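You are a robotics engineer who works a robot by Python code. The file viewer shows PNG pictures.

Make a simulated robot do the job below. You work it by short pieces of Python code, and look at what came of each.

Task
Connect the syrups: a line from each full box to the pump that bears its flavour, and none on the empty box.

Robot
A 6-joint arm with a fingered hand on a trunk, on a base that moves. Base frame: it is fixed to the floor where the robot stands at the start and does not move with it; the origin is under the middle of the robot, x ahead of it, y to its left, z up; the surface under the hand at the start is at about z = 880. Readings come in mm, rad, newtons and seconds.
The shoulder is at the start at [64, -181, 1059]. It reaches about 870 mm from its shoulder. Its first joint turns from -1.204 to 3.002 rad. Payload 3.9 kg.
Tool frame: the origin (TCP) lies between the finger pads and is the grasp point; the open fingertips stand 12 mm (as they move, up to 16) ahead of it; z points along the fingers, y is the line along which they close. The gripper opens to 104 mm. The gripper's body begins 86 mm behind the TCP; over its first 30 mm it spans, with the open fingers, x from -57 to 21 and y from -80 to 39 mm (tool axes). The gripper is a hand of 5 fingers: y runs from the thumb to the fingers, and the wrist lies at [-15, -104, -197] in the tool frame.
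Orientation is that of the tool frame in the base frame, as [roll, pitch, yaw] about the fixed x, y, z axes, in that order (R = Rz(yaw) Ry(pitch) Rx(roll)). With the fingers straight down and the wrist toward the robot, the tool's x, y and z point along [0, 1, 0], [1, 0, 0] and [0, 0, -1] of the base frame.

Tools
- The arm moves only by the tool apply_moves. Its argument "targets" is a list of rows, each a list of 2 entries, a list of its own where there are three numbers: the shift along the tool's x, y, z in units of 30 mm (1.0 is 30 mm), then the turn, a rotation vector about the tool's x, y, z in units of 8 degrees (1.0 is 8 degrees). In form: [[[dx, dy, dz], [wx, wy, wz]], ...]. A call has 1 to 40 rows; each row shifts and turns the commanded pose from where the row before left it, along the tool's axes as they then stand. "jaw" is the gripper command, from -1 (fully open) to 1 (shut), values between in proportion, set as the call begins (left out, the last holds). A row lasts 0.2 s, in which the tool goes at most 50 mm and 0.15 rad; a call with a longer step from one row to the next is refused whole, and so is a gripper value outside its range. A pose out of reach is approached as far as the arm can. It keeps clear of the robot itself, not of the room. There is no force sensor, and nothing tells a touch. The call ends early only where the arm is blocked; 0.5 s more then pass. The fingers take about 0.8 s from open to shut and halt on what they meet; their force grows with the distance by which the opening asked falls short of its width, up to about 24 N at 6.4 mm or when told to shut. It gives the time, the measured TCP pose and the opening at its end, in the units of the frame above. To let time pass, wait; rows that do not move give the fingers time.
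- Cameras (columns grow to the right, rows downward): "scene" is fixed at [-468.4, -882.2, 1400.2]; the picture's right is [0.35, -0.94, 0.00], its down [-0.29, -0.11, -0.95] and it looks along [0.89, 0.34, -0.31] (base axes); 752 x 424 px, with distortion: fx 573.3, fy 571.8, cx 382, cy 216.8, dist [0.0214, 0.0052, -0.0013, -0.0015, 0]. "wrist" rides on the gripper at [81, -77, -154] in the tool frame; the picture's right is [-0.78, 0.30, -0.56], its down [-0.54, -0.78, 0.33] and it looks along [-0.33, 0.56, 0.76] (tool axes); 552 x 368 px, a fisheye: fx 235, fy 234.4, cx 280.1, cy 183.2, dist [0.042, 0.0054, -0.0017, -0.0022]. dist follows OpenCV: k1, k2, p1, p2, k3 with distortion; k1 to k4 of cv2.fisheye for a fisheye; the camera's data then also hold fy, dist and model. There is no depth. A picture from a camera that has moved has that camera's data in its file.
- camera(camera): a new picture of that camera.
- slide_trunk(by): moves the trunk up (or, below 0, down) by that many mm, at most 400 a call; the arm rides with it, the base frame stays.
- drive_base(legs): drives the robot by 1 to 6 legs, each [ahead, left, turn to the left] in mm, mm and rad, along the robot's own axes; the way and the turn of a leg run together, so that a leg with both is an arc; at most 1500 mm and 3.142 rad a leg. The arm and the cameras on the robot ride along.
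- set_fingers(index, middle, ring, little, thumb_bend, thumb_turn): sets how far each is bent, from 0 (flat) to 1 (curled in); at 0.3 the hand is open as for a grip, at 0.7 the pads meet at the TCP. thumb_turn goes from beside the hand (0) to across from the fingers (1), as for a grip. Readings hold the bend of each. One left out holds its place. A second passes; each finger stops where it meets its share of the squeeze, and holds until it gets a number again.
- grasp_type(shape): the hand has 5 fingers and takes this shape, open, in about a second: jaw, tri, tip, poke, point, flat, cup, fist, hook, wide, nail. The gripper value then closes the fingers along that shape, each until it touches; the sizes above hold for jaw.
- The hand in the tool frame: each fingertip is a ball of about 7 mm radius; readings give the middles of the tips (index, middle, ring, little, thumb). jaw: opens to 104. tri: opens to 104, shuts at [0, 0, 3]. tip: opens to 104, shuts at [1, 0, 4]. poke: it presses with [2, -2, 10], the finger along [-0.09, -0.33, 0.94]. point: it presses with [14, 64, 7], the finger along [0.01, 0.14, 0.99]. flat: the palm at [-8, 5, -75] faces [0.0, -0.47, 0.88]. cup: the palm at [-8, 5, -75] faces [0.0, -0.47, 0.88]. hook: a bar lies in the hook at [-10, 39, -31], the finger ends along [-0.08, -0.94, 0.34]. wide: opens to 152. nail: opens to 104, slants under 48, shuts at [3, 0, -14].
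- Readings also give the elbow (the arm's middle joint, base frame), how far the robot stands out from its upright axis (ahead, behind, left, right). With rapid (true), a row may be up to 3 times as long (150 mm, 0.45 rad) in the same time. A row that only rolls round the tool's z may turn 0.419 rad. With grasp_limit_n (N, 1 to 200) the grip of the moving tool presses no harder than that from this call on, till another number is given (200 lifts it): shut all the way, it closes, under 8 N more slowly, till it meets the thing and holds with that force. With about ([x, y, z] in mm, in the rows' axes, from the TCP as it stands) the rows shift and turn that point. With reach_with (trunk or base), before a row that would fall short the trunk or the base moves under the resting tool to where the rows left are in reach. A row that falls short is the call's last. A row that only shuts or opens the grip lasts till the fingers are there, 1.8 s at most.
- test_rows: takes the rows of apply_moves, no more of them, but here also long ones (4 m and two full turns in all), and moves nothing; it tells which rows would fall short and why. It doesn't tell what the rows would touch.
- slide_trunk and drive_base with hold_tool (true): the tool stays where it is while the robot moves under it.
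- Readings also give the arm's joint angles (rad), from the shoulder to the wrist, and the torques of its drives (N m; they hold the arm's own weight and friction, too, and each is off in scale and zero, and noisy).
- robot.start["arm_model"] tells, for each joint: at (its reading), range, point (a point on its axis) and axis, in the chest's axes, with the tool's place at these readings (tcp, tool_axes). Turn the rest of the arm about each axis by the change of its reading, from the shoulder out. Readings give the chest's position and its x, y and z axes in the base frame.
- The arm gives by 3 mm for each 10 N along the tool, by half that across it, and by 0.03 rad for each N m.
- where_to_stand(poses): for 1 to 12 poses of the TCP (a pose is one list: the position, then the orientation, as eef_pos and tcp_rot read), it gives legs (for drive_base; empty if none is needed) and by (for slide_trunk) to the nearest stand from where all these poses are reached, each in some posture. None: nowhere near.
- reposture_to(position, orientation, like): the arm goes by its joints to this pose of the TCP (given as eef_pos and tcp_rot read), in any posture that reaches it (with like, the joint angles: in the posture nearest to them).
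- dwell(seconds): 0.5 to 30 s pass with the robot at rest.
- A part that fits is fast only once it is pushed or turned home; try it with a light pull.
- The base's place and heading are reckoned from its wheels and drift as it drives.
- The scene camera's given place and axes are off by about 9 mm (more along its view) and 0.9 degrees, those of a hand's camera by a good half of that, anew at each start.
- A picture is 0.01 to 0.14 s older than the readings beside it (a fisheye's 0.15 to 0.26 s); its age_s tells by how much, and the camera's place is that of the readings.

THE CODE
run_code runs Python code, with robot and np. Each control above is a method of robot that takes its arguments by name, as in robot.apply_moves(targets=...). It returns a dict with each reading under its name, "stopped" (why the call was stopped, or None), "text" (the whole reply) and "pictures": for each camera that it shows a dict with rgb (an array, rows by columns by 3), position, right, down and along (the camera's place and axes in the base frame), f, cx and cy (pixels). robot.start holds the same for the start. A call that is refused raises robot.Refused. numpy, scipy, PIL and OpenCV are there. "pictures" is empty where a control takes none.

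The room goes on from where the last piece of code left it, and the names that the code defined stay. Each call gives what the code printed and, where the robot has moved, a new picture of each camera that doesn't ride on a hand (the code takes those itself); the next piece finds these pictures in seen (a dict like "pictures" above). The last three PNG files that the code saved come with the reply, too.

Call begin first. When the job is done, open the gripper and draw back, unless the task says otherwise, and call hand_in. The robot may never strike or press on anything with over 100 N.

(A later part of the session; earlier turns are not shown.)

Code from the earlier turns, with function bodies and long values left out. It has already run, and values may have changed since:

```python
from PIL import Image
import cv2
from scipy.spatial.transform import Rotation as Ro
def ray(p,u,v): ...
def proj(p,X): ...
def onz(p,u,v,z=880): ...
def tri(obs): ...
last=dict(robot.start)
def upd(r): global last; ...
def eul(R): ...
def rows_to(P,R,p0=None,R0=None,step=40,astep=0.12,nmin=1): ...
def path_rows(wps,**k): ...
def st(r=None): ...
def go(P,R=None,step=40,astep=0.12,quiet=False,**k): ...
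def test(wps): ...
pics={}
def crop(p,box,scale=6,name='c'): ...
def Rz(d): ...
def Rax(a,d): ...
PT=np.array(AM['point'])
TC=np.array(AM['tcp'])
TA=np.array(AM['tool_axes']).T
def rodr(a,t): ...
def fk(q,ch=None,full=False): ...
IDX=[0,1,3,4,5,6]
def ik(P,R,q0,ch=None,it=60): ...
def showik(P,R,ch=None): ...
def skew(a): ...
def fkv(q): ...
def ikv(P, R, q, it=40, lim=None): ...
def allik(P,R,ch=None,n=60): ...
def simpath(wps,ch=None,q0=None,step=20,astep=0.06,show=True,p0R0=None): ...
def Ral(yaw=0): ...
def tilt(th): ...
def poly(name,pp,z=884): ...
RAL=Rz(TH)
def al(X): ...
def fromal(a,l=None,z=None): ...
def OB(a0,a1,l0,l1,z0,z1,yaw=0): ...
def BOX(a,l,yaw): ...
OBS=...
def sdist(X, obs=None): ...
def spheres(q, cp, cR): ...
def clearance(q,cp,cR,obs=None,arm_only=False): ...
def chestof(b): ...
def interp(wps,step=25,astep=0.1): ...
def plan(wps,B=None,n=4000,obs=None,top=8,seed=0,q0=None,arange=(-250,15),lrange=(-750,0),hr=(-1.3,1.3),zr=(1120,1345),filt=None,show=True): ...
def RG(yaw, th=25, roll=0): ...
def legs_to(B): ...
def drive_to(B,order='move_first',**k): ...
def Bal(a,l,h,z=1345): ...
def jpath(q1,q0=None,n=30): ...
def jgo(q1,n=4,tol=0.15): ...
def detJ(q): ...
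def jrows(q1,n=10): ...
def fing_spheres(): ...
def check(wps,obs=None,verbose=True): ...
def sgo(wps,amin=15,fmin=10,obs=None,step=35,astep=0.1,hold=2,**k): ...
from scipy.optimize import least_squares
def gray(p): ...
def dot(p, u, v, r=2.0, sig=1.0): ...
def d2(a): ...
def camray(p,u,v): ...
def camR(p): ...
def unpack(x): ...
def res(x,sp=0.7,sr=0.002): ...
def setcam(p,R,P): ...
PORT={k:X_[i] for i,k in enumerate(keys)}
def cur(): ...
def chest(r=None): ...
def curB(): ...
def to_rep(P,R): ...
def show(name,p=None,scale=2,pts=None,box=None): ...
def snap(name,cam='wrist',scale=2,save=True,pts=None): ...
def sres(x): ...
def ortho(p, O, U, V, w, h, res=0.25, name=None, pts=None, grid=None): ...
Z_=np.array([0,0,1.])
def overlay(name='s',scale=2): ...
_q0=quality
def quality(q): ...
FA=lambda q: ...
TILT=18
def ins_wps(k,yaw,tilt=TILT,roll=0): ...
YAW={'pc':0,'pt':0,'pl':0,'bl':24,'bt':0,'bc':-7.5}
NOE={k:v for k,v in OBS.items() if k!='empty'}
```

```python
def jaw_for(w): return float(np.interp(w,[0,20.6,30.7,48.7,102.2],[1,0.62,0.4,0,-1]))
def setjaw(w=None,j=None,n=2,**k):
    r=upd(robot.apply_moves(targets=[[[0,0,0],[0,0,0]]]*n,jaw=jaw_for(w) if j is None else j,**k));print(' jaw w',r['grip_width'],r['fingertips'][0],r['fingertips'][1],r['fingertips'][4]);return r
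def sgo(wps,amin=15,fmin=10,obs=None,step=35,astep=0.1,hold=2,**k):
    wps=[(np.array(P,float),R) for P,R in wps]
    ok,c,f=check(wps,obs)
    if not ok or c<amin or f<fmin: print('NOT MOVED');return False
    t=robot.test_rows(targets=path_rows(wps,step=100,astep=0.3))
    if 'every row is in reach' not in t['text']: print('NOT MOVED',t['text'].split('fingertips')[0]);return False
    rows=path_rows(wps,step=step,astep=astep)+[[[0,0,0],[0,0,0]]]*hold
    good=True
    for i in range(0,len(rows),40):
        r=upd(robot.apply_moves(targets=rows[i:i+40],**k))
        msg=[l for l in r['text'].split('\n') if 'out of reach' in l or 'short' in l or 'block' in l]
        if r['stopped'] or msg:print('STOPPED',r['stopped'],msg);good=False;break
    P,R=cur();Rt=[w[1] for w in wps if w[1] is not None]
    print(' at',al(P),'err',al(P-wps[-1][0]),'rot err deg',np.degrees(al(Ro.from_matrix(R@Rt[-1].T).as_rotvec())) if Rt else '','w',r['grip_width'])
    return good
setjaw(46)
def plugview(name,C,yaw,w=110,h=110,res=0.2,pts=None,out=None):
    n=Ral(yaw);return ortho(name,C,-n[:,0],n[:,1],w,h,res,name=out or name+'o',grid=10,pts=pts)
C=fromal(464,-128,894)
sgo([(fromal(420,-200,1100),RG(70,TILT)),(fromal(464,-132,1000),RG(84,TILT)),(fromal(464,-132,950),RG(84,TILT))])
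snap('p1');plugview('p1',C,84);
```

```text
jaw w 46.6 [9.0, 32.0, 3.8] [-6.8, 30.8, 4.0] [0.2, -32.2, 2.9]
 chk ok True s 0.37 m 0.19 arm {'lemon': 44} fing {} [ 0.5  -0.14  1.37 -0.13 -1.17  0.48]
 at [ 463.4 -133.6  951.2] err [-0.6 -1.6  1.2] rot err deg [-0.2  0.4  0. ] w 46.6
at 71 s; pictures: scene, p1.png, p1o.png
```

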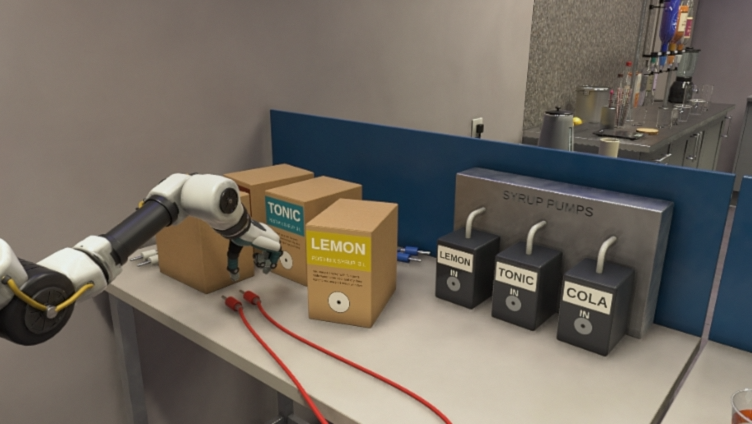

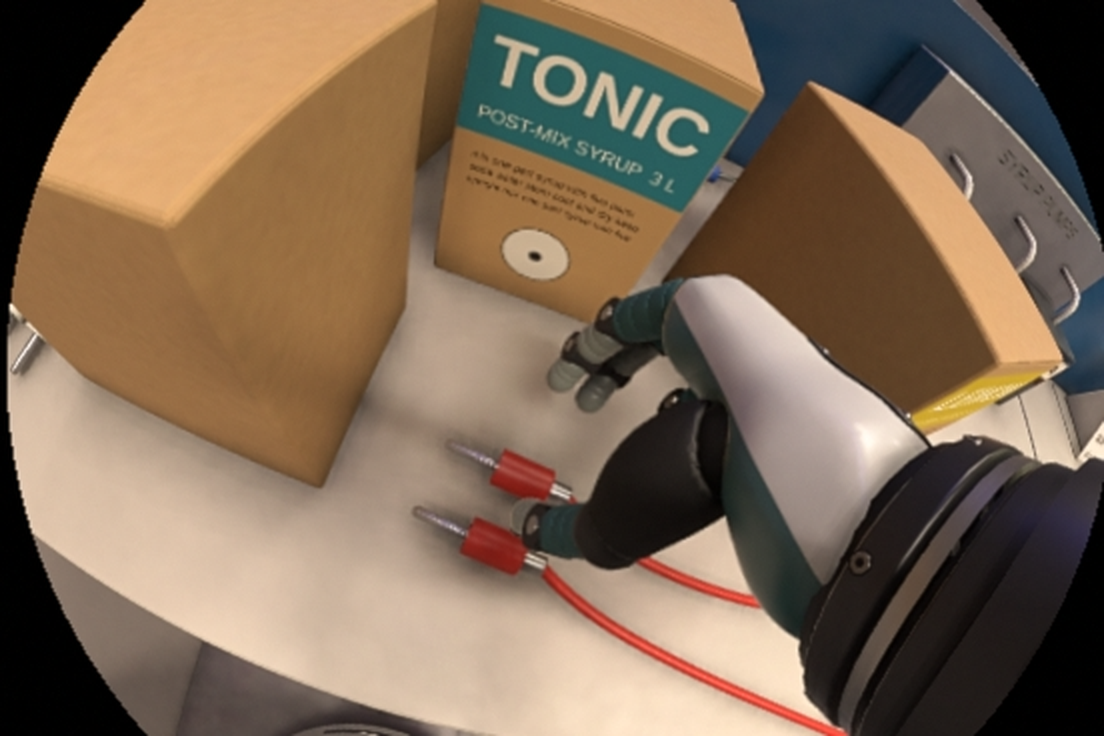

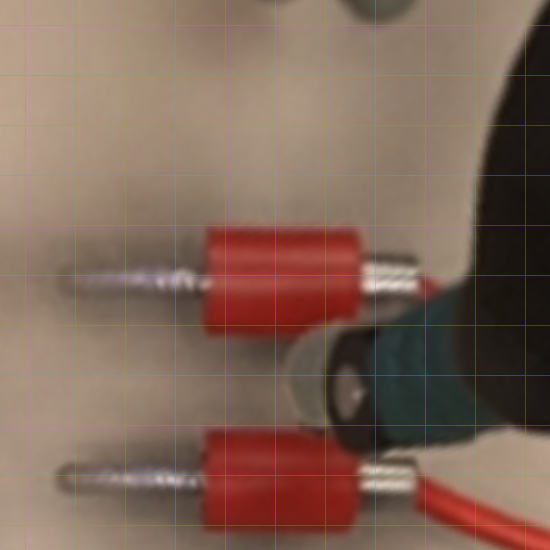

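```python
C=fromal(462.8,-129.6,894);n=Ral(84);R=RG(84,TILT)
setjaw(33)
Pg=C-4*n[:,0];Pg[2]=897.5
sgo([(Pg+R[:,1]*3.5+[0,0,25],R)],fmin=-5,step=15)
def tipz():
    P,R=cur();return (np.array(last['fingertips'])@R.T+P)[[0,1,4],2]-7
for dz in (12,7,4,2,0):
    go(Pg+R[:,1]*3.5+[0,0,dz],R,quiet=True);r=upd(robot.apply_moves(targets=[[[0,0,0],[0,0,0]]]))
    print(dz,al(cur()[0]),'tipbottom',tipz(),r['joint torques'],r['fingertips'][1],r['fingertips'][4])
snap('p2');show('p2',scale=6,box=(200,150,350,300))
```

```text
jaw w 32.8 [8.8, 24.2, 4.2] [-8.4, 23.8, 4.2] [0.6, -25.1, 2.3]
 chk ok True s 0.44 m 0.26 arm {'lemon': 52, 'empty': 50} fing {'table': 23} [ 0.48 -0.13  1.31 -0.12 -1.08  0.49]
 at [ 464.3 -133.4  924. ] err [-1.5  0.5  1.5] rot err deg [ 0.1  0.  -0.1] w 33.0
12 [ 467.  -133.   909.4] tipbottom [901.1 895.8 900.4] [13.67, -0.64, -0.23, 8.9, -0.74, 0.44, 0.01] [-8.4, 23.8, 4.2] [0.6, -25.1, 2.3]
7 [ 466.1 -135.3  904.7] tipbottom [896.5 891.2 895.6] [13.25, -1.11, -0.02, 9.0, -0.73, 0.48, 0.0] [-8.4, 23.8, 4.2] [0.6, -25.1, 2.3]
4 [ 465.6 -132.6  900.2] tipbottom [891.9 886.5 891.3] [13.33, -0.56, -0.06, 9.32, -0.82, 0.46, 0.0] [-8.4, 23.8, 4.2] [0.6, -25.1, 2.3]
2 [ 465.8 -135.2  899.7] tipbottom [891.5 886.2 890.6] [13.62, -0.75, -0.13, 9.34, -0.78, 0.45, 0.04] [-8.4, 23.8, 4.2] [0.6, -25.1, 2.3]
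0 [ 464.8 -133.6  897.9] tipbottom [889.7 884.4 888.8] [13.34, -0.96, -0.18, 9.35, -0.77, 0.47, -0.04] [-8.4, 23.8, 4.2] [0.6, -25.1, 2.3]
at 79 s; pictures: scene, p2.png
```

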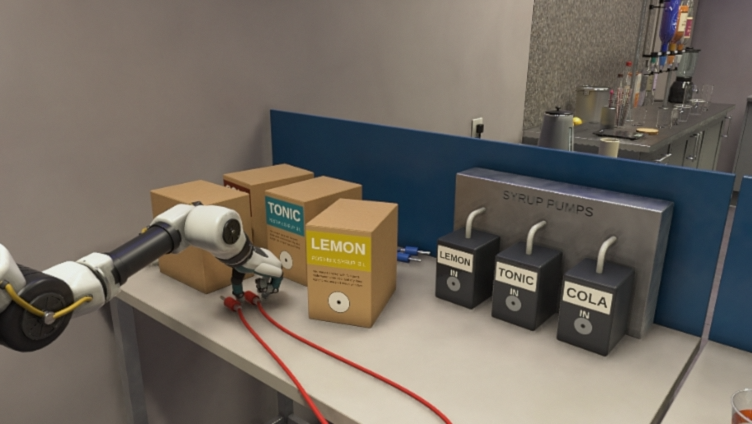

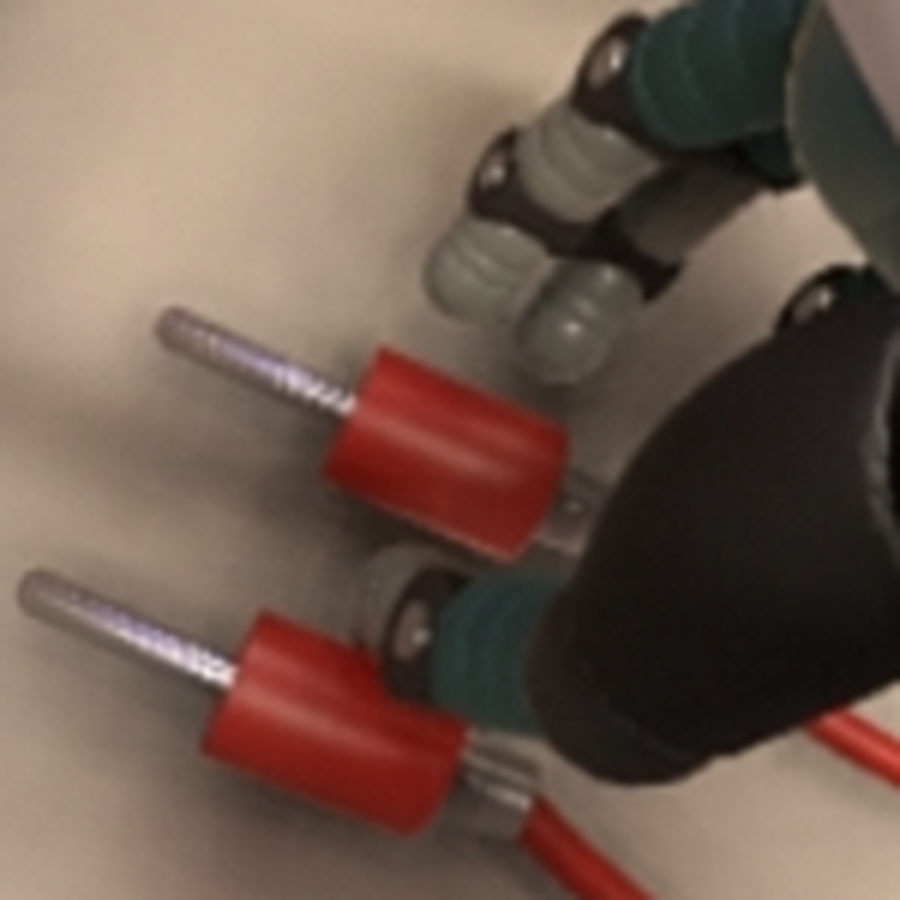

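```python
from scipy.ndimage import map_coordinates
from scipy.optimize import minimize
PIN=28.5;BL=30.;BR=10.5;PR=3.1
def plug_outline(p,C,d):
    # silhouettes: body (convex hull) and pin; returns list of (3D point, 3D inward ref point, part)
    o=p['position'];v=C-o;w=v-(v@d)*d;D=np.linalg.norm(w);w/=D;s=np.cross(d,w)
    out=[]
    def sil(r,sg): k=r/D;return r*(-w*k+sg*s*np.sqrt(1-k*k))
    for sg in (1,-1):
        for t in np.linspace(-BL/2+2,BL/2-2,9): out.append((C+d*t+sil(BR,sg),C+d*t+sil(BR,sg)*0.9,0 if sg>0 else 1))
        for t in np.linspace(BL/2+4,BL/2+PIN-4,9): out.append((C+d*t+sil(PR,sg),C+d*t+sil(PR,sg)*0.8,2))
    for e,part in ((1,3),(-1,4)):
        c=C+d*e*BL/2;side=1 if (o-c)@d*e>0 else -1
        for a in list(np.linspace(-1.2,-0.6,3))+list(np.linspace(0.6,1.2,3)):
            X=c+BR*(side*w*np.cos(a)+s*np.sin(a));out.append((X,X-d*e,part))
    c=C+d*(BL/2+PIN-PR);vv=(c-o)/np.linalg.norm(c-o);f=d-(d@vv)*vv;f/=np.linalg.norm(f)
    for a in np.linspace(-1,1,5):
        u=f*np.cos(a)+s*np.sin(a);out.append((c+PR*u,c+PR*u*0.8,5))
    return np.array([x[0] for x in out]),np.array([x[1] for x in out]),np.array([x[2] for x in out])
def drawplug(p,C,d,name='fit',scale=8,extra=None,half=55):
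    if isinstance(p,str):p=pics[p]
    X,_,_=plug_outline(p,C,d);c=proj(p,C+d*12)[0].astype(int);h,w=p['rgb'].shape[:2]
    x0,y0=max(0,c[0]-half),max(0,c[1]-half);x1,y1=min(w,c[0]+half),min(h,c[1]+half)
    im=np.array(Image.fromarray(p['rgb'][y0:y1,x0:x1]).resize(((x1-x0)*scale,(y1-y0)*scale),Image.BICUBIC))
    for u,v in proj(p,X): cv2.circle(im,(int((u-x0+.5)*scale),int((v-y0+.5)*scale)),2,(0,255,0),-1)
    if extra is not None:
        for u,v in proj(p,extra): cv2.drawMarker(im,(int((u-x0+.5)*scale),int((v-y0+.5)*scale)),(0,255,255),cv2.MARKER_CROSS,13,1)
    if name:Image.fromarray(im).save(name+'.png')
    return im
def edge_targets(p,X,Xi,rng=2.5):
    a=proj(p,X);b=proj(p,Xi);nn=a-b;nn/=np.linalg.norm(nn,axis=1)[:,None]
    ts=np.arange(-rng,rng+.01,0.125);im=p['rgb'].astype(np.float32);G=0
    for ch in range(3):
        def samp(o):
            q=a[:,None]+nn[:,None]*(ts+o)[None,:,None];return map_coordinates(im[...,ch],[q[...,1],q[...,0]],order=3,mode='nearest')
        G=G+(samp(0.6)-samp(-0.6))**2
    G=np.sqrt(G);i=(G*np.exp(-0.5*(ts/(rng*1.2))**2)).argmax(1)
    return a+nn*ts[i][:,None],nn,G[np.arange(len(a)),i]
def fitplug(ps,C,d,prior,parts=(0,1,2,3,4,5),rngs=(3,2,1.5)):
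    # prior(C,d)->residuals
    ps=[pics[p] if isinstance(p,str) else p for p in ps]
    e1=np.cross(d,[0,0,1.]);e1/=np.linalg.norm(e1);e2=np.cross(e1,d);C0,d0=C.copy(),d.copy();x=np.zeros(5)
    def mk(x):
        dd=d0+e1*x[3]/50+e2*x[4]/50;return C0+x[:3],dd/np.linalg.norm(dd)
    for rg in rngs:
        T=[]
        for p in ps:
            X,Xi,pt=plug_outline(p,*mk(x));t,nn,g=edge_targets(p,X,Xi,rg);T.append((t,nn,np.isin(pt,parts)*np.clip(g/25,0,1)))
        def rs(x):
            out=[prior(*mk(x))]
            for p,(t,nn,wt) in zip(ps,T): out.append(((proj(p,plug_outline(p,*mk(x))[0])-t)*nn).sum(1)*wt/0.35)
            return np.concatenate(out)
        s=least_squares(rs,x,loss='cauchy');x=s.x
    return (*mk(x),float(np.median(np.abs(s.fun[np.abs(s.fun)>0]))*0.35))
def ypd(d): v=al(d);return round(float(np.degrees(np.arctan2(v[1],v[0]))),1),round(float(np.degrees(np.arcsin(v[2]))),1)
ontable=lambda C,d:np.array([(C[2]-893.5)/1.0,d[2]/0.01])
Cf,df,e=fitplug(['p2'],C,n[:,0],ontable);print(al(Cf),ypd(df),e)
P,R=cur();tips=np.array(last['fingertips'])[[0,1,4]]@R.T+P
print('tips rel plug (axial, left, up)',(tips-Cf)@n)
drawplug('p2',Cf,df,extra=tips);
Cf1,df1,e=fitplug(['p1'],C,n[:,0],ontable);print(al(Cf1),ypd(df1),e)
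```

```text
[ 463.3 -128.8  893.5] (82.8, -0.2) 0.13417997812837962
tips rel plug (axial, left, up) [[  5.  -26.3   3.2]
 [-11.4 -25.9  -2.2]
 [ -3.4  23.    2.3]]
[ 465.8 -130.2  883.4] (85.1, 0.1) 0.22917732725976764
at 79 s; pictures: fit.png
```

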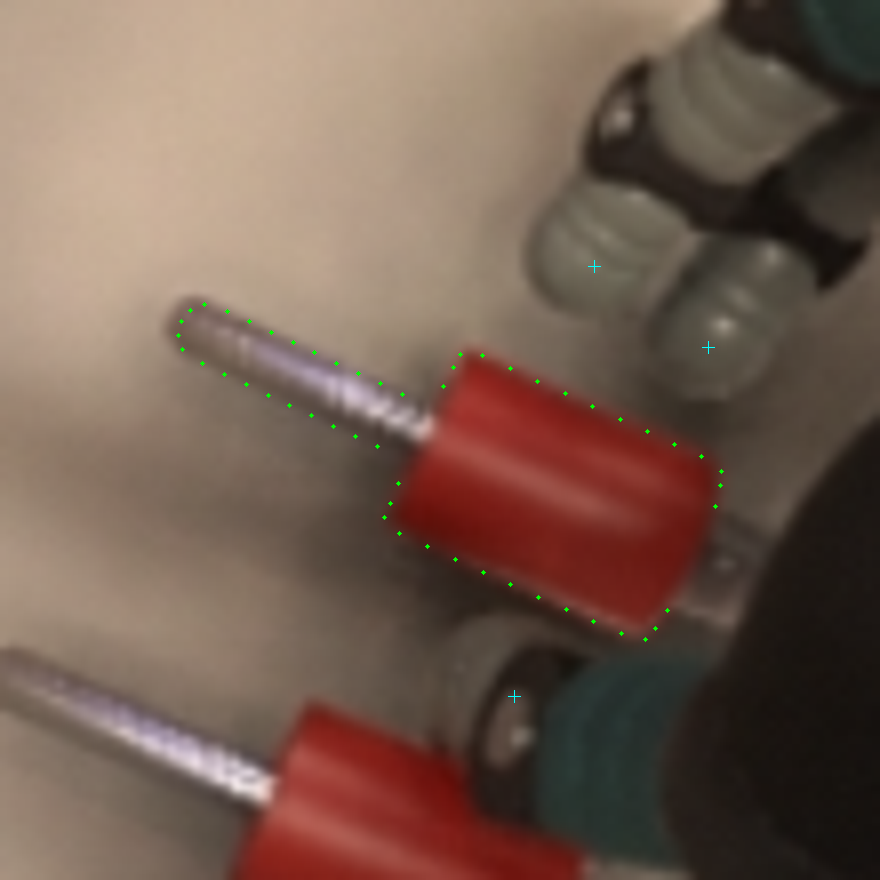

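```python
PIN=30.;BR=10.;PR=3.0
def fitplug(ps,C,d,prior,parts=(0,1,2,3,4,5),rngs=(3,2,1.5),excl=None):
    ps=[pics[p] if isinstance(p,str) else p for p in ps]
    e1=np.cross(d,[0,0,1.]);e1/=np.linalg.norm(e1);e2=np.cross(e1,d);C0,d0=C.copy(),d.copy();x=np.zeros(5)
    def mk(x):
        dd=d0+e1*x[3]/50+e2*x[4]/50;return C0+x[:3],dd/np.linalg.norm(dd)
    for rg in rngs:
        T=[]
        for p in ps:
            X,Xi,pt=plug_outline(p,*mk(x));t,nn,g=edge_targets(p,X,Xi,rg);w=np.isin(pt,parts)*np.clip(g/25,0,1)
            if excl is not None:
                for c,r_ in excl:
                    o=p['position'];v=(X-o)/np.linalg.norm(X-o,axis=1)[:,None];w=w*(np.linalg.norm(np.cross(v,c-o),axis=1)>r_)
            T.append((t,nn,w))
        def er(x):
            return np.concatenate([((proj(p,plug_outline(p,*mk(x))[0])-t)*nn).sum(1)*wt/0.6 for p,(t,nn,wt) in zip(ps,T)])
        def rs(x):
            e=er(x);return np.r_[prior(*mk(x)),np.sign(e)*np.sqrt(np.log1p(e*e))]
        x=least_squares(rs,x).x
    e=er(x)
    return (*mk(x),round(float(np.median(np.abs(e[np.abs(e)>0]))*0.6),2))
def rel(dw,rv=None,n=1,hold=2,about=None,**k):
    # relative move given in world axes
    P,R=cur();d=R.T@np.array(dw,float)/n;w=np.zeros(3) if rv is None else R.T@np.array(rv,float)/n
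    rows=[];Rc=np.eye(3)
    for i in range(n):
        rows.append([((Rc.T@d)/30).tolist(),(np.degrees(w)/8).tolist()]);Rc=Rc@Ro.from_rotvec(w).as_matrix()
    if about is not None:k['about']=[float(v) for v in about]
    r=upd(robot.apply_moves(targets=rows+[[[0,0,0],[0,0,0]]]*hold,**k))
    msg=[l for l in r['text'].split('\n') if 'out of reach' in l or 'short' in l or 'block' in l]
    if r['stopped'] or msg:print('STOPPED',r['stopped'],msg)
    return r
Cf,df,e=fitplug(['p2'],C,n[:,0],ontable);print(al(Cf),ypd(df),e)
rel(n[:,1]*1.5-Z_*0.7)
setjaw(j=1,n=3)
def inhand(name,C0=None,d0=None,show=True,parts=(0,1,2,3,4,5)):
    p=pics[name];P,R=p['tcp'];T=p['tips']
    if C0 is None:C0=np.array([3.8,0,4.5]);d0=np.array([np.cos(np.radians(TILT)),0,np.sin(np.radians(TILT))])
    zc=0.25*(T[0,2]+T[1,2])+0.5*T[4,2];yc=0.25*(T[0,1]+T[1,1])+0.5*T[4,1]
    def prior(C,d):
        c=R.T@(C-P);dd=R.T@d;c0=c-dd*c[0]/dd[0]
        return np.array([(c0[2]-zc-0.5)/1.5,(c0[1]-yc)/1.0,(dd[2]-d0[2])/0.15])
    ex=[(R@T[i]+P,9) for i in (0,1)]+[(R@T[4]+P,11),(R@(T[4]+[0,-8,-15])+P,13),(R@(T[4]+[0,-15,-35])+P,16)]
    C,d,e=fitplug([p],R@C0+P,R@d0,prior,excl=ex,parts=parts)
    c,dd=R.T@(C-P),R.T@d
    print(' in hand C',c,'d',dd.round(3).tolist(),'tilt %.1f side %.1f'%(np.degrees(np.arctan2(dd[2],dd[0])),np.degrees(np.arcsin(dd[1]))),'tip',c+dd*(BL/2+PIN),'e',e,'| world tip',al(C+d*(BL/2+PIN)),ypd(d))
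    if show:drawplug(p,C,d,extra=T[[0,1,4]]@R.T+P)
    return c,dd
snap('p3',save=False);hc,hd=inhand('p3')
rel(Z_*30,n=3);snap('p4',save=False);hc,hd=inhand('p4',hc,hd);print(last['grip_width'],last['fingertips'])
```

```text
[ 463.  -128.8  894. ] (82.6, -0.1) 0.27
 jaw w 12.9 [8.4, 13.2, 3.7] [-7.2, 14.6, 4.0] [1.0, -13.8, 3.2]
 in hand C [1.  0.7 4.6] d [0.914, 0.076, 0.399] tilt 23.6 side 4.3 tip [42.2  4.1 22.5] e 0.17 | world tip [474.  -86.6 890.2] (79.6, -5.5)
 in hand C [ 2.1 -0.9  5.1] d [0.905, 0.077, 0.417] tilt 24.8 side 4.4 tip [42.8  2.6 23.9] e 0.16 | world tip [472.5 -85.2 917.1] (79.5, -6.7)
13.6 [[8.0, 12.5, 3.2], [-8.8, 15.0, 3.5], [-25.0, -4.5, -65.9], [-37.7, -5.0, -70.2], [0.2, -14.9, 2.5]]
at 83 s; pictures: scene, fit.png
```

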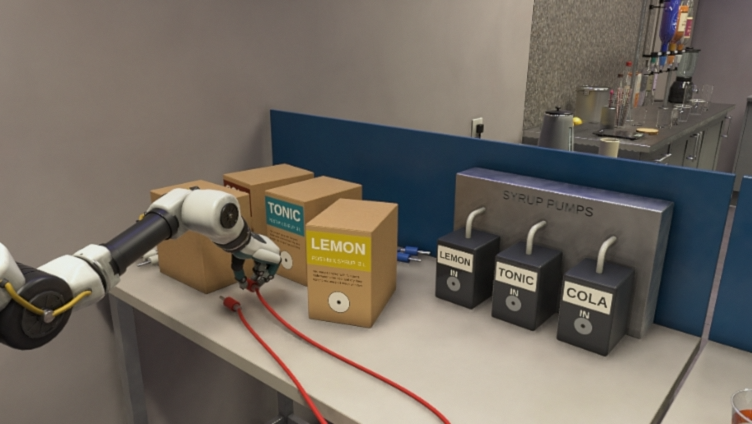

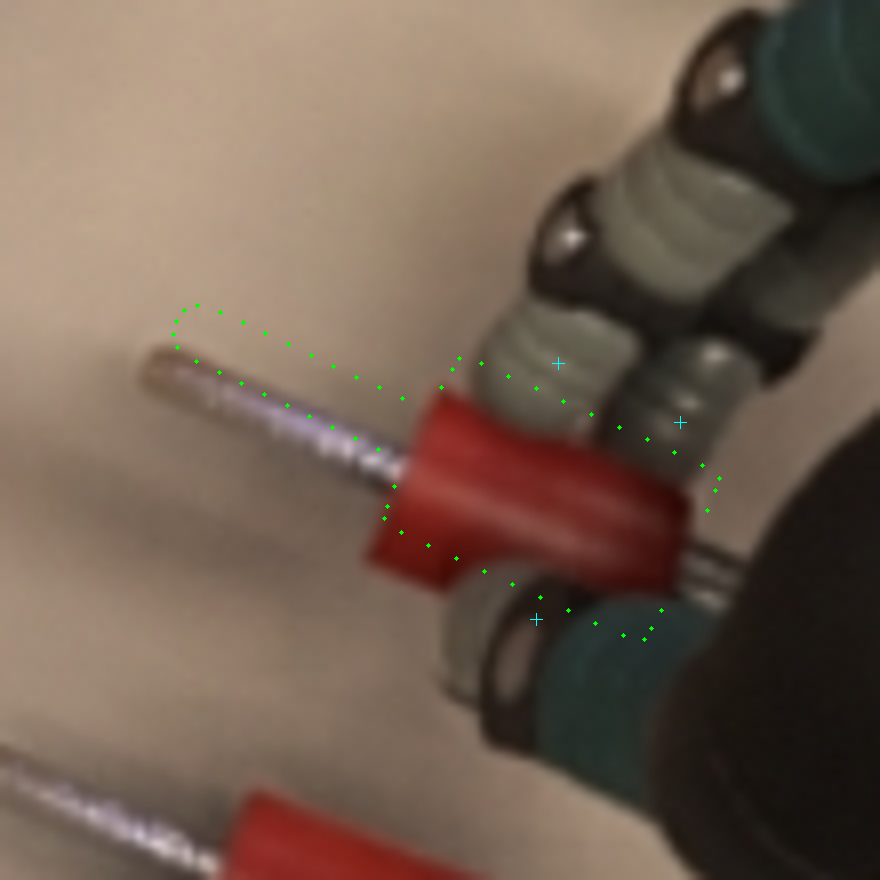

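```python
def inhand(name,C0=None,d0=None,show=True,parts=(0,1,2,3,4,5),zs=4.0,multi=True):
    p=pics[name];P,R=p['tcp'];T=p['tips']
    if C0 is None:C0=np.array([3.8,0,4.5]);d0=np.array([np.cos(np.radians(TILT)),0,np.sin(np.radians(TILT))])
    zc=0.25*(T[0,2]+T[1,2])+0.5*T[4,2];yc=0.25*(T[0,1]+T[1,1])+0.5*T[4,1]
    def prior(C,d):
        c=R.T@(C-P);dd=R.T@d;c0=c-dd*c[0]/dd[0]
        return np.array([(c0[2]-zc)/zs,(c0[1]-yc)/0.7,(dd[2]-d0[2])/0.15])
    ex=[(R@T[i]+P,9) for i in (0,1)]+[(R@T[4]+P,11),(R@(T[4]+[0,-8,-15])+P,13),(R@(T[4]+[0,-15,-35])+P,16)]
    best=None
    for dz in ((-6,0,6) if multi else (0,)):
      for dy in ((-0.1,0,0.1) if multi else (0,)):
        dd=d0+[0,dy,0];dd/=np.linalg.norm(dd)
        C,d,e=fitplug([p],R@(C0+[0,0,dz])+P,R@dd,prior,excl=ex,parts=parts,rngs=(3,1.5) if multi else (3,2,1.5))
        X,Xi,pt=plug_outline(p,C,d);t,nn,g=edge_targets(p,X,Xi,0.5);sc=np.minimum(g,60).sum()
        if best is None or sc>best[0]:best=(sc,C,d)
    C,d,e=fitplug([p],best[1],best[2],prior,excl=ex,parts=parts,rngs=(1.5,1.2))
    c,dd=R.T@(C-P),R.T@d
    print(' in hand C',c,'d',dd.round(3).tolist(),'tilt %.1f side %.1f'%(np.degrees(np.arctan2(dd[2],dd[0])),np.degrees(np.arcsin(dd[1]))),'tip',c+dd*(BL/2+PIN),'e',e,'| world tip',al(C+d*(BL/2+PIN)),ypd(d))
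    if show:drawplug(p,C,d,extra=T[[0,1,4]]@R.T+P)
    return c,dd
hc,hd=inhand('p3');hc,hd=inhand('p4')
rel(-Z_*30,n=3);setjaw(33);snap('p5',save=False)
Cf,df,e=fitplug(['p5'],Cf,df,ontable);print(al(Cf),ypd(df),e)
for i in range(7):
    r=rel(-Z_*1.2,hold=1);print(al(cur()[0]),'tipbottom',tipz(),r['joint torques'],r['fingertips'][0],r['fingertips'][1],r['fingertips'][4])
    if abs(r['fingertips'][1][2]-4.2)>1.5:break
```

```text
in hand C [ 0.2 -0.6  8.8] d [0.937, -0.008, 0.349] tilt 20.4 side -0.5 tip [42.3 -1.  24.5] e 0.28 | world tip [469.  -85.3 888.4] (84.4, -2.4)
 in hand C [ 0.7 -1.7 11. ] d [0.944, -0.027, 0.33] tilt 19.3 side -1.5 tip [43.2 -2.9 25.8] e 0.25 | world tip [467.1 -83.7 915.4] (85.5, -1.3)
 jaw w 34.8 [9.0, 23.8, 3.2] [-9.4, 23.9, 3.7] [0.4, -25.3, 3.5]
[ 461.  -130.1  893.3] (81.8, -0.2) 0.27
[ 465.2 -134.6  896.4] tipbottom [889.2 883.  886.5] [13.52, -0.61, -0.18, 8.91, -0.73, 0.54, 0.06] [9.0, 23.8, 3.2] [-9.4, 23.9, 3.7] [-0.3, -25.3, 2.9]
[ 465.2 -135.1  896.1] tipbottom [888.9 882.7 886.2] [12.55, -0.53, 0.06, 8.81, -0.68, 0.45, -0.06] [9.0, 23.8, 3.2] [-9.4, 23.9, 3.7] [-0.3, -25.3, 2.9]
[ 464.  -133.6  895.7] tipbottom [888.5 882.4 885.7] [11.44, -1.39, -0.24, 7.7, -0.73, 0.2, -0.05] [9.0, 23.8, 3.2] [-9.4, 23.9, 3.7] [-0.3, -25.3, 2.9]
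[ 464.1 -133.5  893.8] tipbottom [886.7 880.6 883.8] [10.84, -1.43, -0.16, 7.39, -0.68, -0.02, -0.06] [9.0, 23.8, 3.2] [-9.4, 23.9, 3.7] [-0.3, -25.3, 2.9]
[ 464.  -133.5  893.7] tipbottom [886.6 880.5 883.6] [10.47, -1.05, -0.25, 6.67, -0.56, -0.09, -0.05] [9.0, 23.8, 3.2] [-9.4, 23.9, 3.7] [-0.3, -25.3, 2.9]
[ 463.9 -133.7  893.7] tipbottom [886.7 880.5 883.6] [9.91, -0.73, -0.03, 5.88, -0.51, -0.09, -0.04] [9.0, 23.8, 3.2] [-9.4, 23.9, 3.7] [-0.3, -25.3, 2.9]
[ 464.7 -133.6  893.4] tipbottom [886.4 880.7 883.3] [9.09, -0.69, 0.04, 5.66, -0.24, -0.16, -0.08] [9.0, 23.8, 3.2] [-9.2, 23.1, 3.3] [-0.3, -25.3, 2.9]
at 90 s; pictures: scene, fit.png
```

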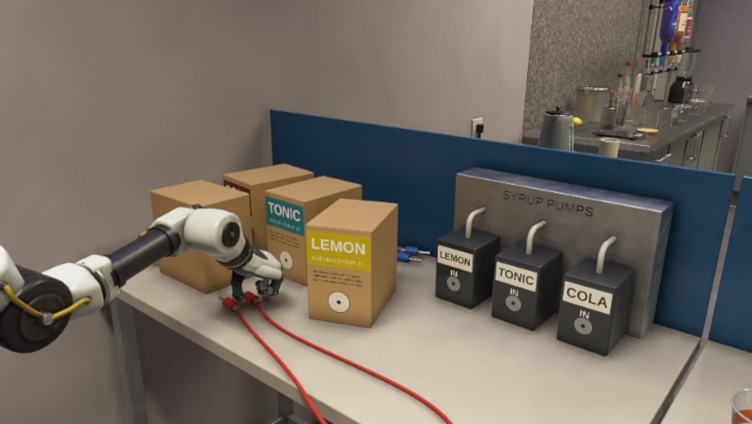

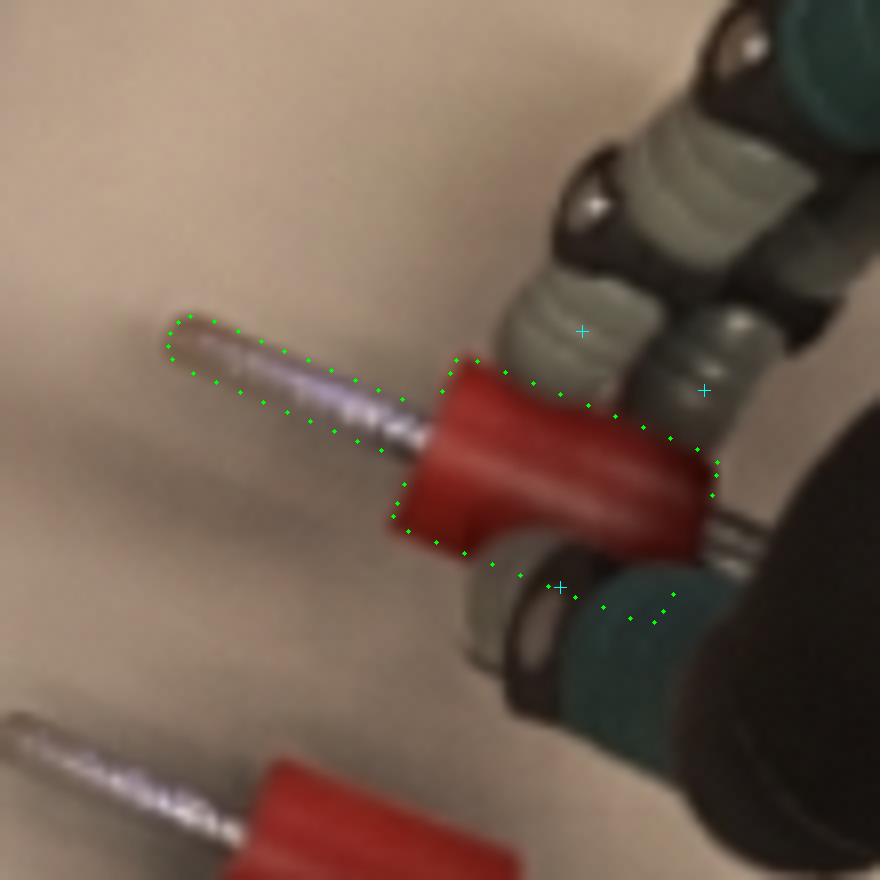

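```python
r=rel(Z_*7,n=2);print(al(cur()[0]),tipz(),r['joint torques'])
ZT=882.5
ontable=lambda C,d:np.array([(C[2]-ZT-10)/0.7,d[2]/0.01])
flat=lambda C,d:np.array([d[2]/0.01])
for nm in ('p2','p5'):
    C_,d_,e=fitplug([nm],Cf,df,flat,rngs=(3,2,1.5,1.2));P,R=pics[nm]['tcp'];print(nm,al(C_),ypd(d_),e,'tool',R.T@(C_-P),'tcp',al(P))
for nm in ('p3','p4'):
    p=pics[nm];P,R=p['tcp'];T=p['tips']
    ex=[(R@T[i]+P,9) for i in (0,1)]+[(R@T[4]+P,13),(R@(T[4]+[0,-8,-15])+P,15),(R@(T[4]+[0,-15,-35])+P,18)]
    C_,d_,e=fitplug([nm],R@hc+P,R@hd,lambda C,d:np.array([d[2]/0.05]),excl=ex,rngs=(3,2,1.5,1.2));print(nm,al(C_),ypd(d_),e,'tool',R.T@(C_-P),R.T@d_,'tcp',al(P))
```

```text
[ 464.7 -133.   897.4] [890.2 883.  887.5] [13.3, -0.37, -0.04, 8.22, -0.67, 0.44, -0.03]
p2 [ 462.6 -128.7  894.9] (82.6, -0.2) 0.25 tool [ 3.5 -2.8  4.3] tcp [ 464.8 -133.6  897.9]
p5 [ 461.1 -130.1  892.8] (81.8, -0.2) 0.22 tool [ 1.8 -2.9  5.2] tcp [ 463.7 -133.7  897.2]
p3 [ 462.4 -130.1  892.6] (84.0, 0.4) 0.12 tool [ 0.6 -2.8  6.5] [ 1.  -0.   0.3] tcp [ 464.9 -133.   898.6]
p4 [ 461.3 -128.3  919.8] (84.7, -0.5) 0.1 tool [ 1.8 -4.   7.7] [ 0.9 -0.   0.3] tcp [ 464.9 -132.8  926.6]
at 91 s; pictures: scene
```

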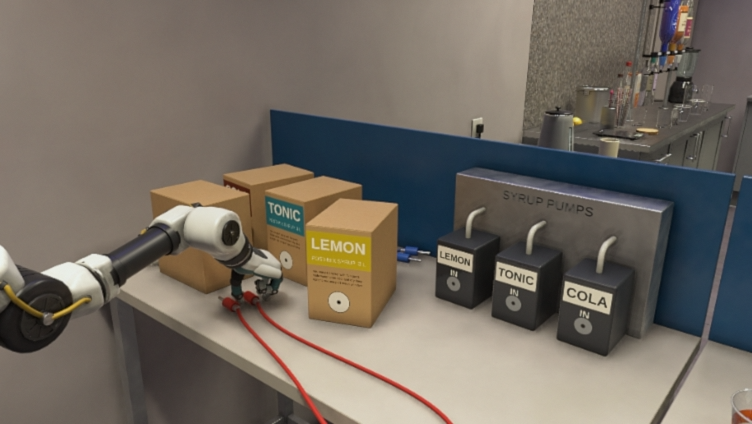

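```python
def inhand(name,C0=None,d0=None,show=True,parts=(0,1,2,3,4,5),multi=True,ts=0.06):
    p=pics[name];P,R=p['tcp'];T=p['tips']
    if C0 is None:C0=np.array([1.5,-3,5.5]);d0=np.array([np.cos(np.radians(TILT)),0,np.sin(np.radians(TILT))])
    zc=0.25*(T[0,2]+T[1,2])+0.5*T[4,2];yc=0.25*(T[0,1]+T[1,1])+0.5*T[4,1]
    def prior(C,d):
        c=R.T@(C-P);dd=R.T@d;c0=c-dd*c[0]/dd[0]
        return np.array([(c0[2]-zc-2)/4,(c0[1]-yc+3)/1.5,(dd[2]-d0[2])/ts])
    ex=[(R@T[i]+P,9) for i in (0,1)]+[(R@T[4]+P,13),(R@(T[4]+[0,-8,-15])+P,15),(R@(T[4]+[0,-15,-35])+P,18)]
    best=None
    for dz in ((-5,0,5) if multi else (0,)):
      for dy in ((-0.1,0,0.1) if multi else (0,)):
        dd=d0+[0,dy,0];dd/=np.linalg.norm(dd)
        C,d,e=fitplug([p],R@(C0+[0,0,dz])+P,R@dd,prior,excl=ex,parts=parts,rngs=(3,1.5) if multi else (3,2,1.5))
        X,Xi,pt=plug_outline(p,C,d);t,nn,g=edge_targets(p,X,Xi,0.5);sc=np.minimum(g,60).sum()
        if best is None or sc>best[0]:best=(sc,C,d)
    C,d,e=fitplug([p],best[1],best[2],prior,excl=ex,parts=parts,rngs=(1.5,1.2))
    c,dd=R.T@(C-P),R.T@d
    print(' in hand C',c,'tilt %.1f side %.1f'%(np.degrees(np.arctan2(dd[2],dd[0])),np.degrees(np.arcsin(dd[1]))),'tip',c+dd*(BL/2+PIN),'e',e,'| world tip',al(C+d*(BL/2+PIN)),ypd(d))
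    if show:drawplug(p,C,d,extra=T[[0,1,4]]@R.T+P)
    return c,dd
r=rel(-Z_*1.5-n[:,0]*1.0);print(al(cur()[0]),tipz(),r['joint torques'])
setjaw(j=1,n=3)
snap('p3',save=False);hc,hd=inhand('p3')
rel(Z_*40,n=3);snap('p4',save=False);hc,hd=inhand('p4');print(last['grip_width'],last['fingertips'])
```

```text
[ 464.1 -134.5  894. ] [886.8 881.  884. ] [12.04, -0.71, -0.13, 8.25, -0.82, 0.27, -0.01]
 jaw w 13.0 [9.3, 12.4, 4.0] [-7.4, 12.4, 4.0] [0.6, -16.3, 2.3]
 in hand C [ 3.1 -3.8  2.5] tilt 18.2 side -0.4 tip [45.8 -4.1 16.6] e 0.18 | world tip [465.1 -85.9 892.3] (84.4, -0.3)
 in hand C [ 3.3 -4.5  2.9] tilt 18.1 side -0.2 tip [46.  -4.7 16.9] e 0.12 | world tip [465.5 -84.5 932.2] (84.2, -0.3)
14.0 [[8.4, 12.9, 4.1], [-9.2, 12.9, 3.8], [-25.6, -3.4, -66.5], [-36.3, -6.5, -71.2], [-0.6, -16.8, 2.6]]
at 95 s; pictures: scene, fit.png
```

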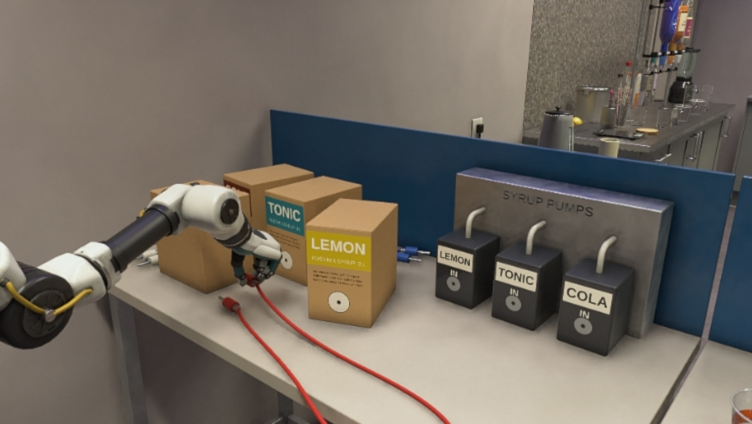

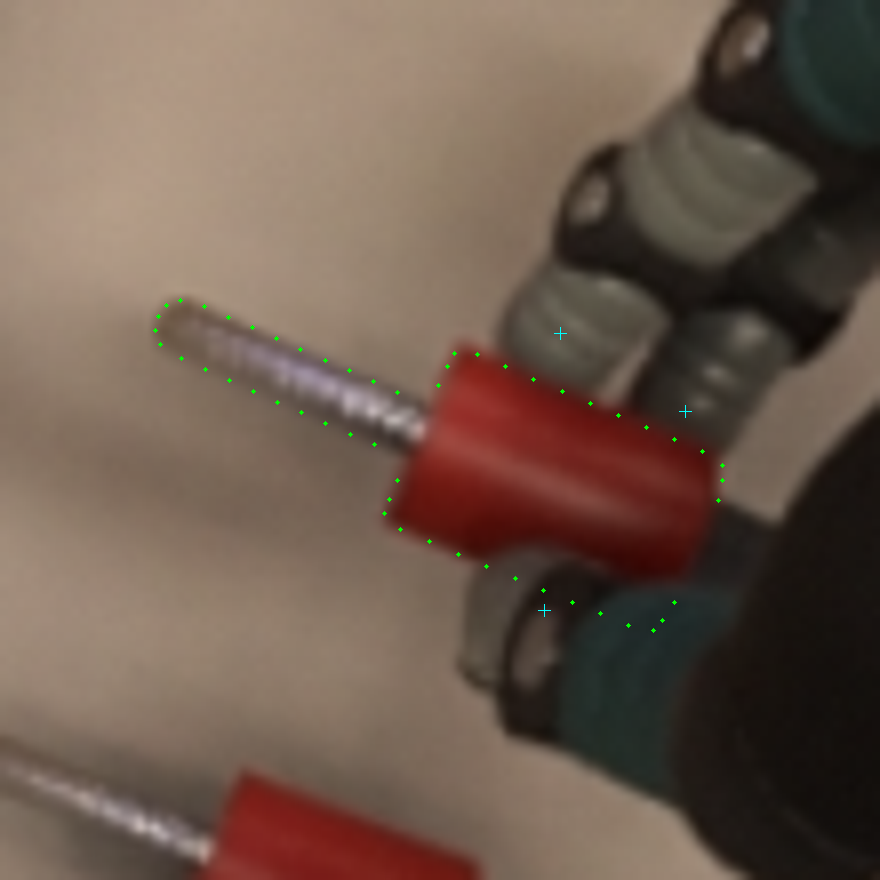

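```python
sgo([(fromal(455,-140,1010),RG(84,TILT)),(fromal(420,-230,1040),RG(70,TILT)),(fromal(420,-340,1050),RG(45,TILT))],step=25,astep=0.07)
snap('m1')
```

```text
chk ok True s 0.39 m 0.26 arm {'lemon': 22, 'empty': 56} fing {'table': 35, 'lemon': 33} [ 0.37  0.19  1.84 -0.21 -1.63  1.05]
 at [ 419.7 -342.5 1050.4] err [-0.3 -2.5  0.4] rot err deg [-0.2  0.2  0. ] w 13.8
at 99 s; pictures: scene, m1.png
```

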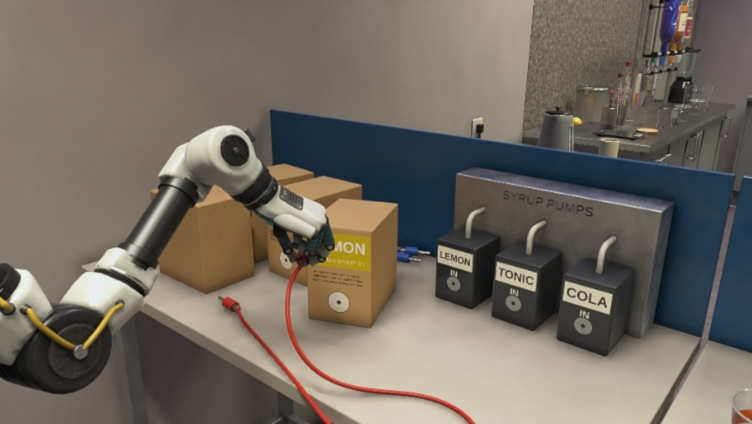

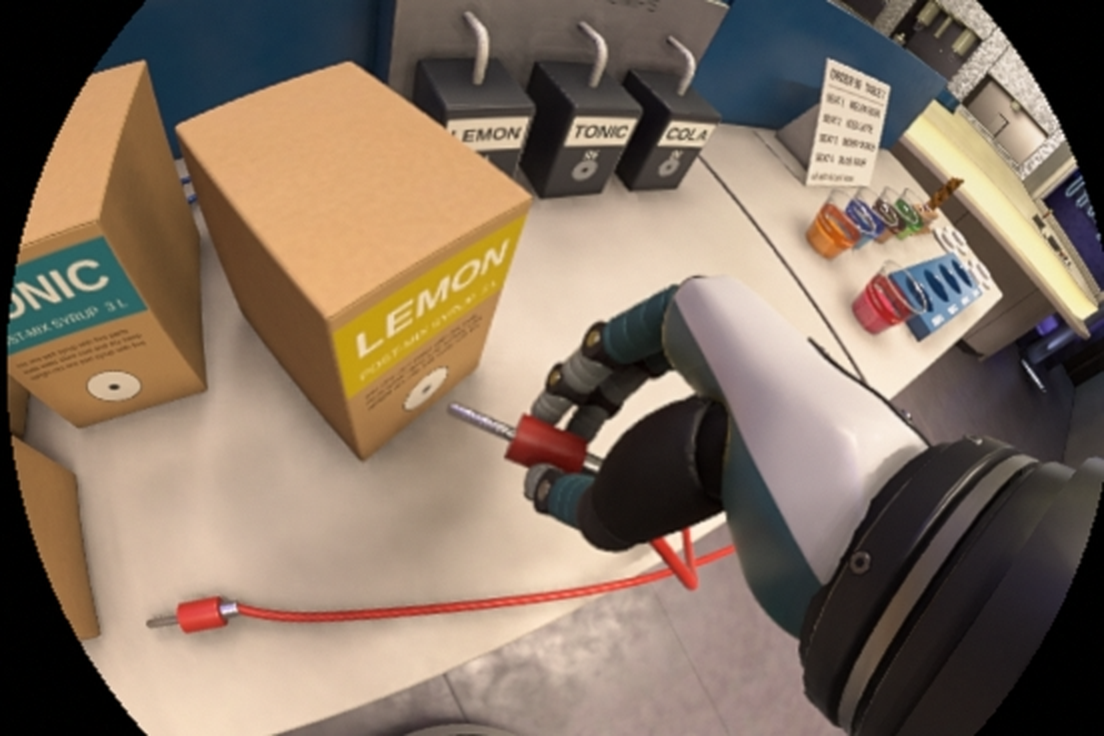

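```python
sgo([(fromal(450,-420,1060),RG(30,TILT)),(fromal(500,-490,1060),RG(20,TILT,10))],step=25,astep=0.07)
def plan2(wps,**k):
    k.setdefault('filt',FA);top=k.pop('top',3)
    res=plan(wps,n=k.pop('n',8000),top=6,show=False,**k)
    if not res:print('none');return res
    rs=np.random.RandomState(1);ar=k.get('arange',(-250,15));lr=k.get('lrange',(-750,0));zr=k.get('zr',(1120,1345));out=[]
    for b,q0,q1,sc in res[:4]:
        B=b+rs.normal(0,1,(400,4))*[40,40,0.12,30];Aal=np.c_[B[:,:2],np.zeros(400)]@RAL
        Aal[:,0]=Aal[:,0].clip(*ar);Aal[:,1]=Aal[:,1].clip(*lr);B[:,:2]=(Aal@RAL.T)[:,:2];B[:,3]=B[:,3].clip(*zr)
        out+=plan(wps,B=B,n=400,q0=q0,top=1,show=False,obs=k.get('obs'),filt=k['filt'])
    out.sort(key=lambda r:-r[3])
    for r in out[:top]: plan(wps,B=r[0],n=1,q0=r[1],obs=k.get('obs'))
    return out
res=plan2(ins_wps('pc',0,18,10),arange=(-260,0),lrange=(-800,-10),hr=(-0.7,1.0),zr=(1280,1345))
```

```text
chk ok True s 0.34 m 0.36 arm {} fing {} [ 0.68  0.48  1.3   0.01 -1.61  1.37]
 at [ 500.3 -487.  1059.1] err [ 0.3  3.  -0.9] rot err deg [ 0.2 -0.4  0. ] w 13.9
a,l [  -2.6 -333.9] h 0.12 z 1345 | sc 1.20 s 0.20 m 0.35 cl 82 [-0.02  0.91  1.7   0.37 -1.65  2.22] [ 0.6   0.58  0.83 -0.04 -1.32  1.85]
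a,l [  -0.  -304.8] h 0.08 z 1333 | sc 1.18 s 0.20 m 0.37 cl 82 [ 0.03  0.92  1.67  0.38 -1.64  2.14] [ 0.66  0.58  0.77 -0.05 -1.29  1.79]
a,l [  -4.9 -338.3] h 0.14 z 1345 | sc 1.17 s 0.19 m 0.35 cl 82 [-0.04  0.92  1.71  0.38 -1.65  2.24] [ 0.59  0.59  0.84 -0.03 -1.32  1.86]
at 103 s; pictures: scene
```

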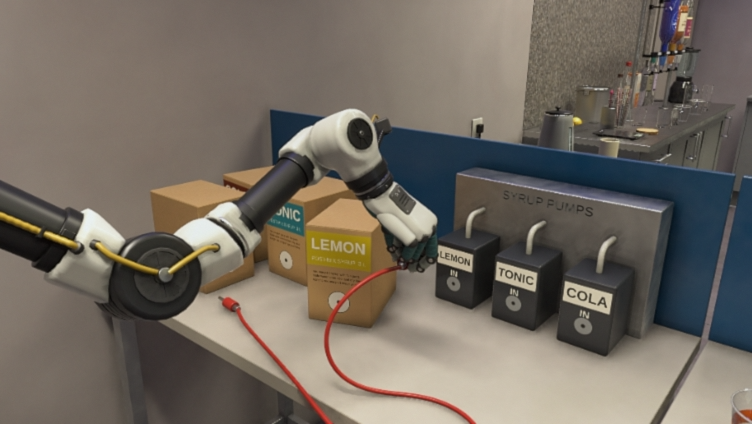

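```python
def drive(B,hold=False,obs=None,amin=20,fmin=10,dry=False):
    # translate and turn at once is an arc; so use two legs: translate, then turn (small turns)
    b0=curB();B=np.array([B[0],B[1],B[2],b0[3]]);mid=np.array([B[0],B[1],b0[2],b0[3]])
    Bs=np.vstack([b0+(mid-b0)*np.linspace(0,1,25)[:,None],mid+(B-mid)*np.linspace(0,1,25)[:,None]])
    cp,cR=chestof(Bs);q=np.array(last['joint angles']);p0,r0=fkv(q[None])[:2];Pw=cR[0]@p0[0]+cp[0];Rw=cR[0]@r0[0];qs=[]
    for i in range(len(Bs)):
        if hold:
            qq,e=ikv((cR[i].T@(Pw-cp[i]))[None],(cR[i].T@Rw)[None],q[None],it=8)
            if e[0]>0.01 or np.abs(qq[0]-q).max()>0.4: print('hold IK fails at',i,np.array2string(qq[0],precision=2));return False
            q=qq[0]
        qs.append(q)
    qs=np.array(qs);c={k:int(v.min()) for k,v in clearance(qs,cp,cR,obs).items()};s,m=quality(qs)
    p,R=fkv(qs)[:2];p=np.einsum('nij,nj->ni',cR,p)+cp;R=cR@R;F=fing_spheres()
    f={k:int((v-F[:,3]).min()) for k,v in sdist(np.einsum('nij,kj->nki',R,F[:,:3])+p[:,None],obs).items()}
    print(' drive chk s %.2f m %.2f'%(s.min(),m.min()),{k:v for k,v in c.items() if v<60},{k:v for k,v in f.items() if v<50},'tcp end',al(p[-1]),np.array2string(q[IDX],precision=2))
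    if dry or min(c.values())<amin or min(f.values())<fmin or (hold and m.min()<0.08):print('NOT DRIVEN');return False
    dl,dh=legs_to(B);legs=[l for l in ([float(dl[0]),float(dl[1]),0.],[0.,0.,float(dh)]) if np.hypot(l[0],l[1])>3 or abs(l[2])>0.01]
    r=upd(robot.drive_base(legs=legs,**({'hold_tool':True} if hold else {})))
    print(' base',al([*curB()[:2],0])[:2],curB()[2].round(3),'tcp',al(cur()[0]),'stop',r['stopped'],'w',r['grip_width']);return not r['stopped']
if drive(Bal(-140,-290,-0.083)):
    snap('m2');drive(Bal(-5,-350,0.03),hold=True,dry=True)
```

```text
drive chk s 0.34 m 0.40 {} {} tcp end [ 529.5 -642.2 1064.4] [ 0.67  0.48  1.3   0.01 -1.6   1.37]
 base [-136.4 -302.2] -0.083 tcp [ 536.3 -650.4 1059.3] stop None w 12.6
 drive chk s 0.08 m 0.10 {} {} tcp end [ 533.  -654.1 1064. ] [-0.09  1.07  2.13  0.54 -1.73  2.11]
NOT DRIVEN
at 106 s; pictures: scene, m2.png
```

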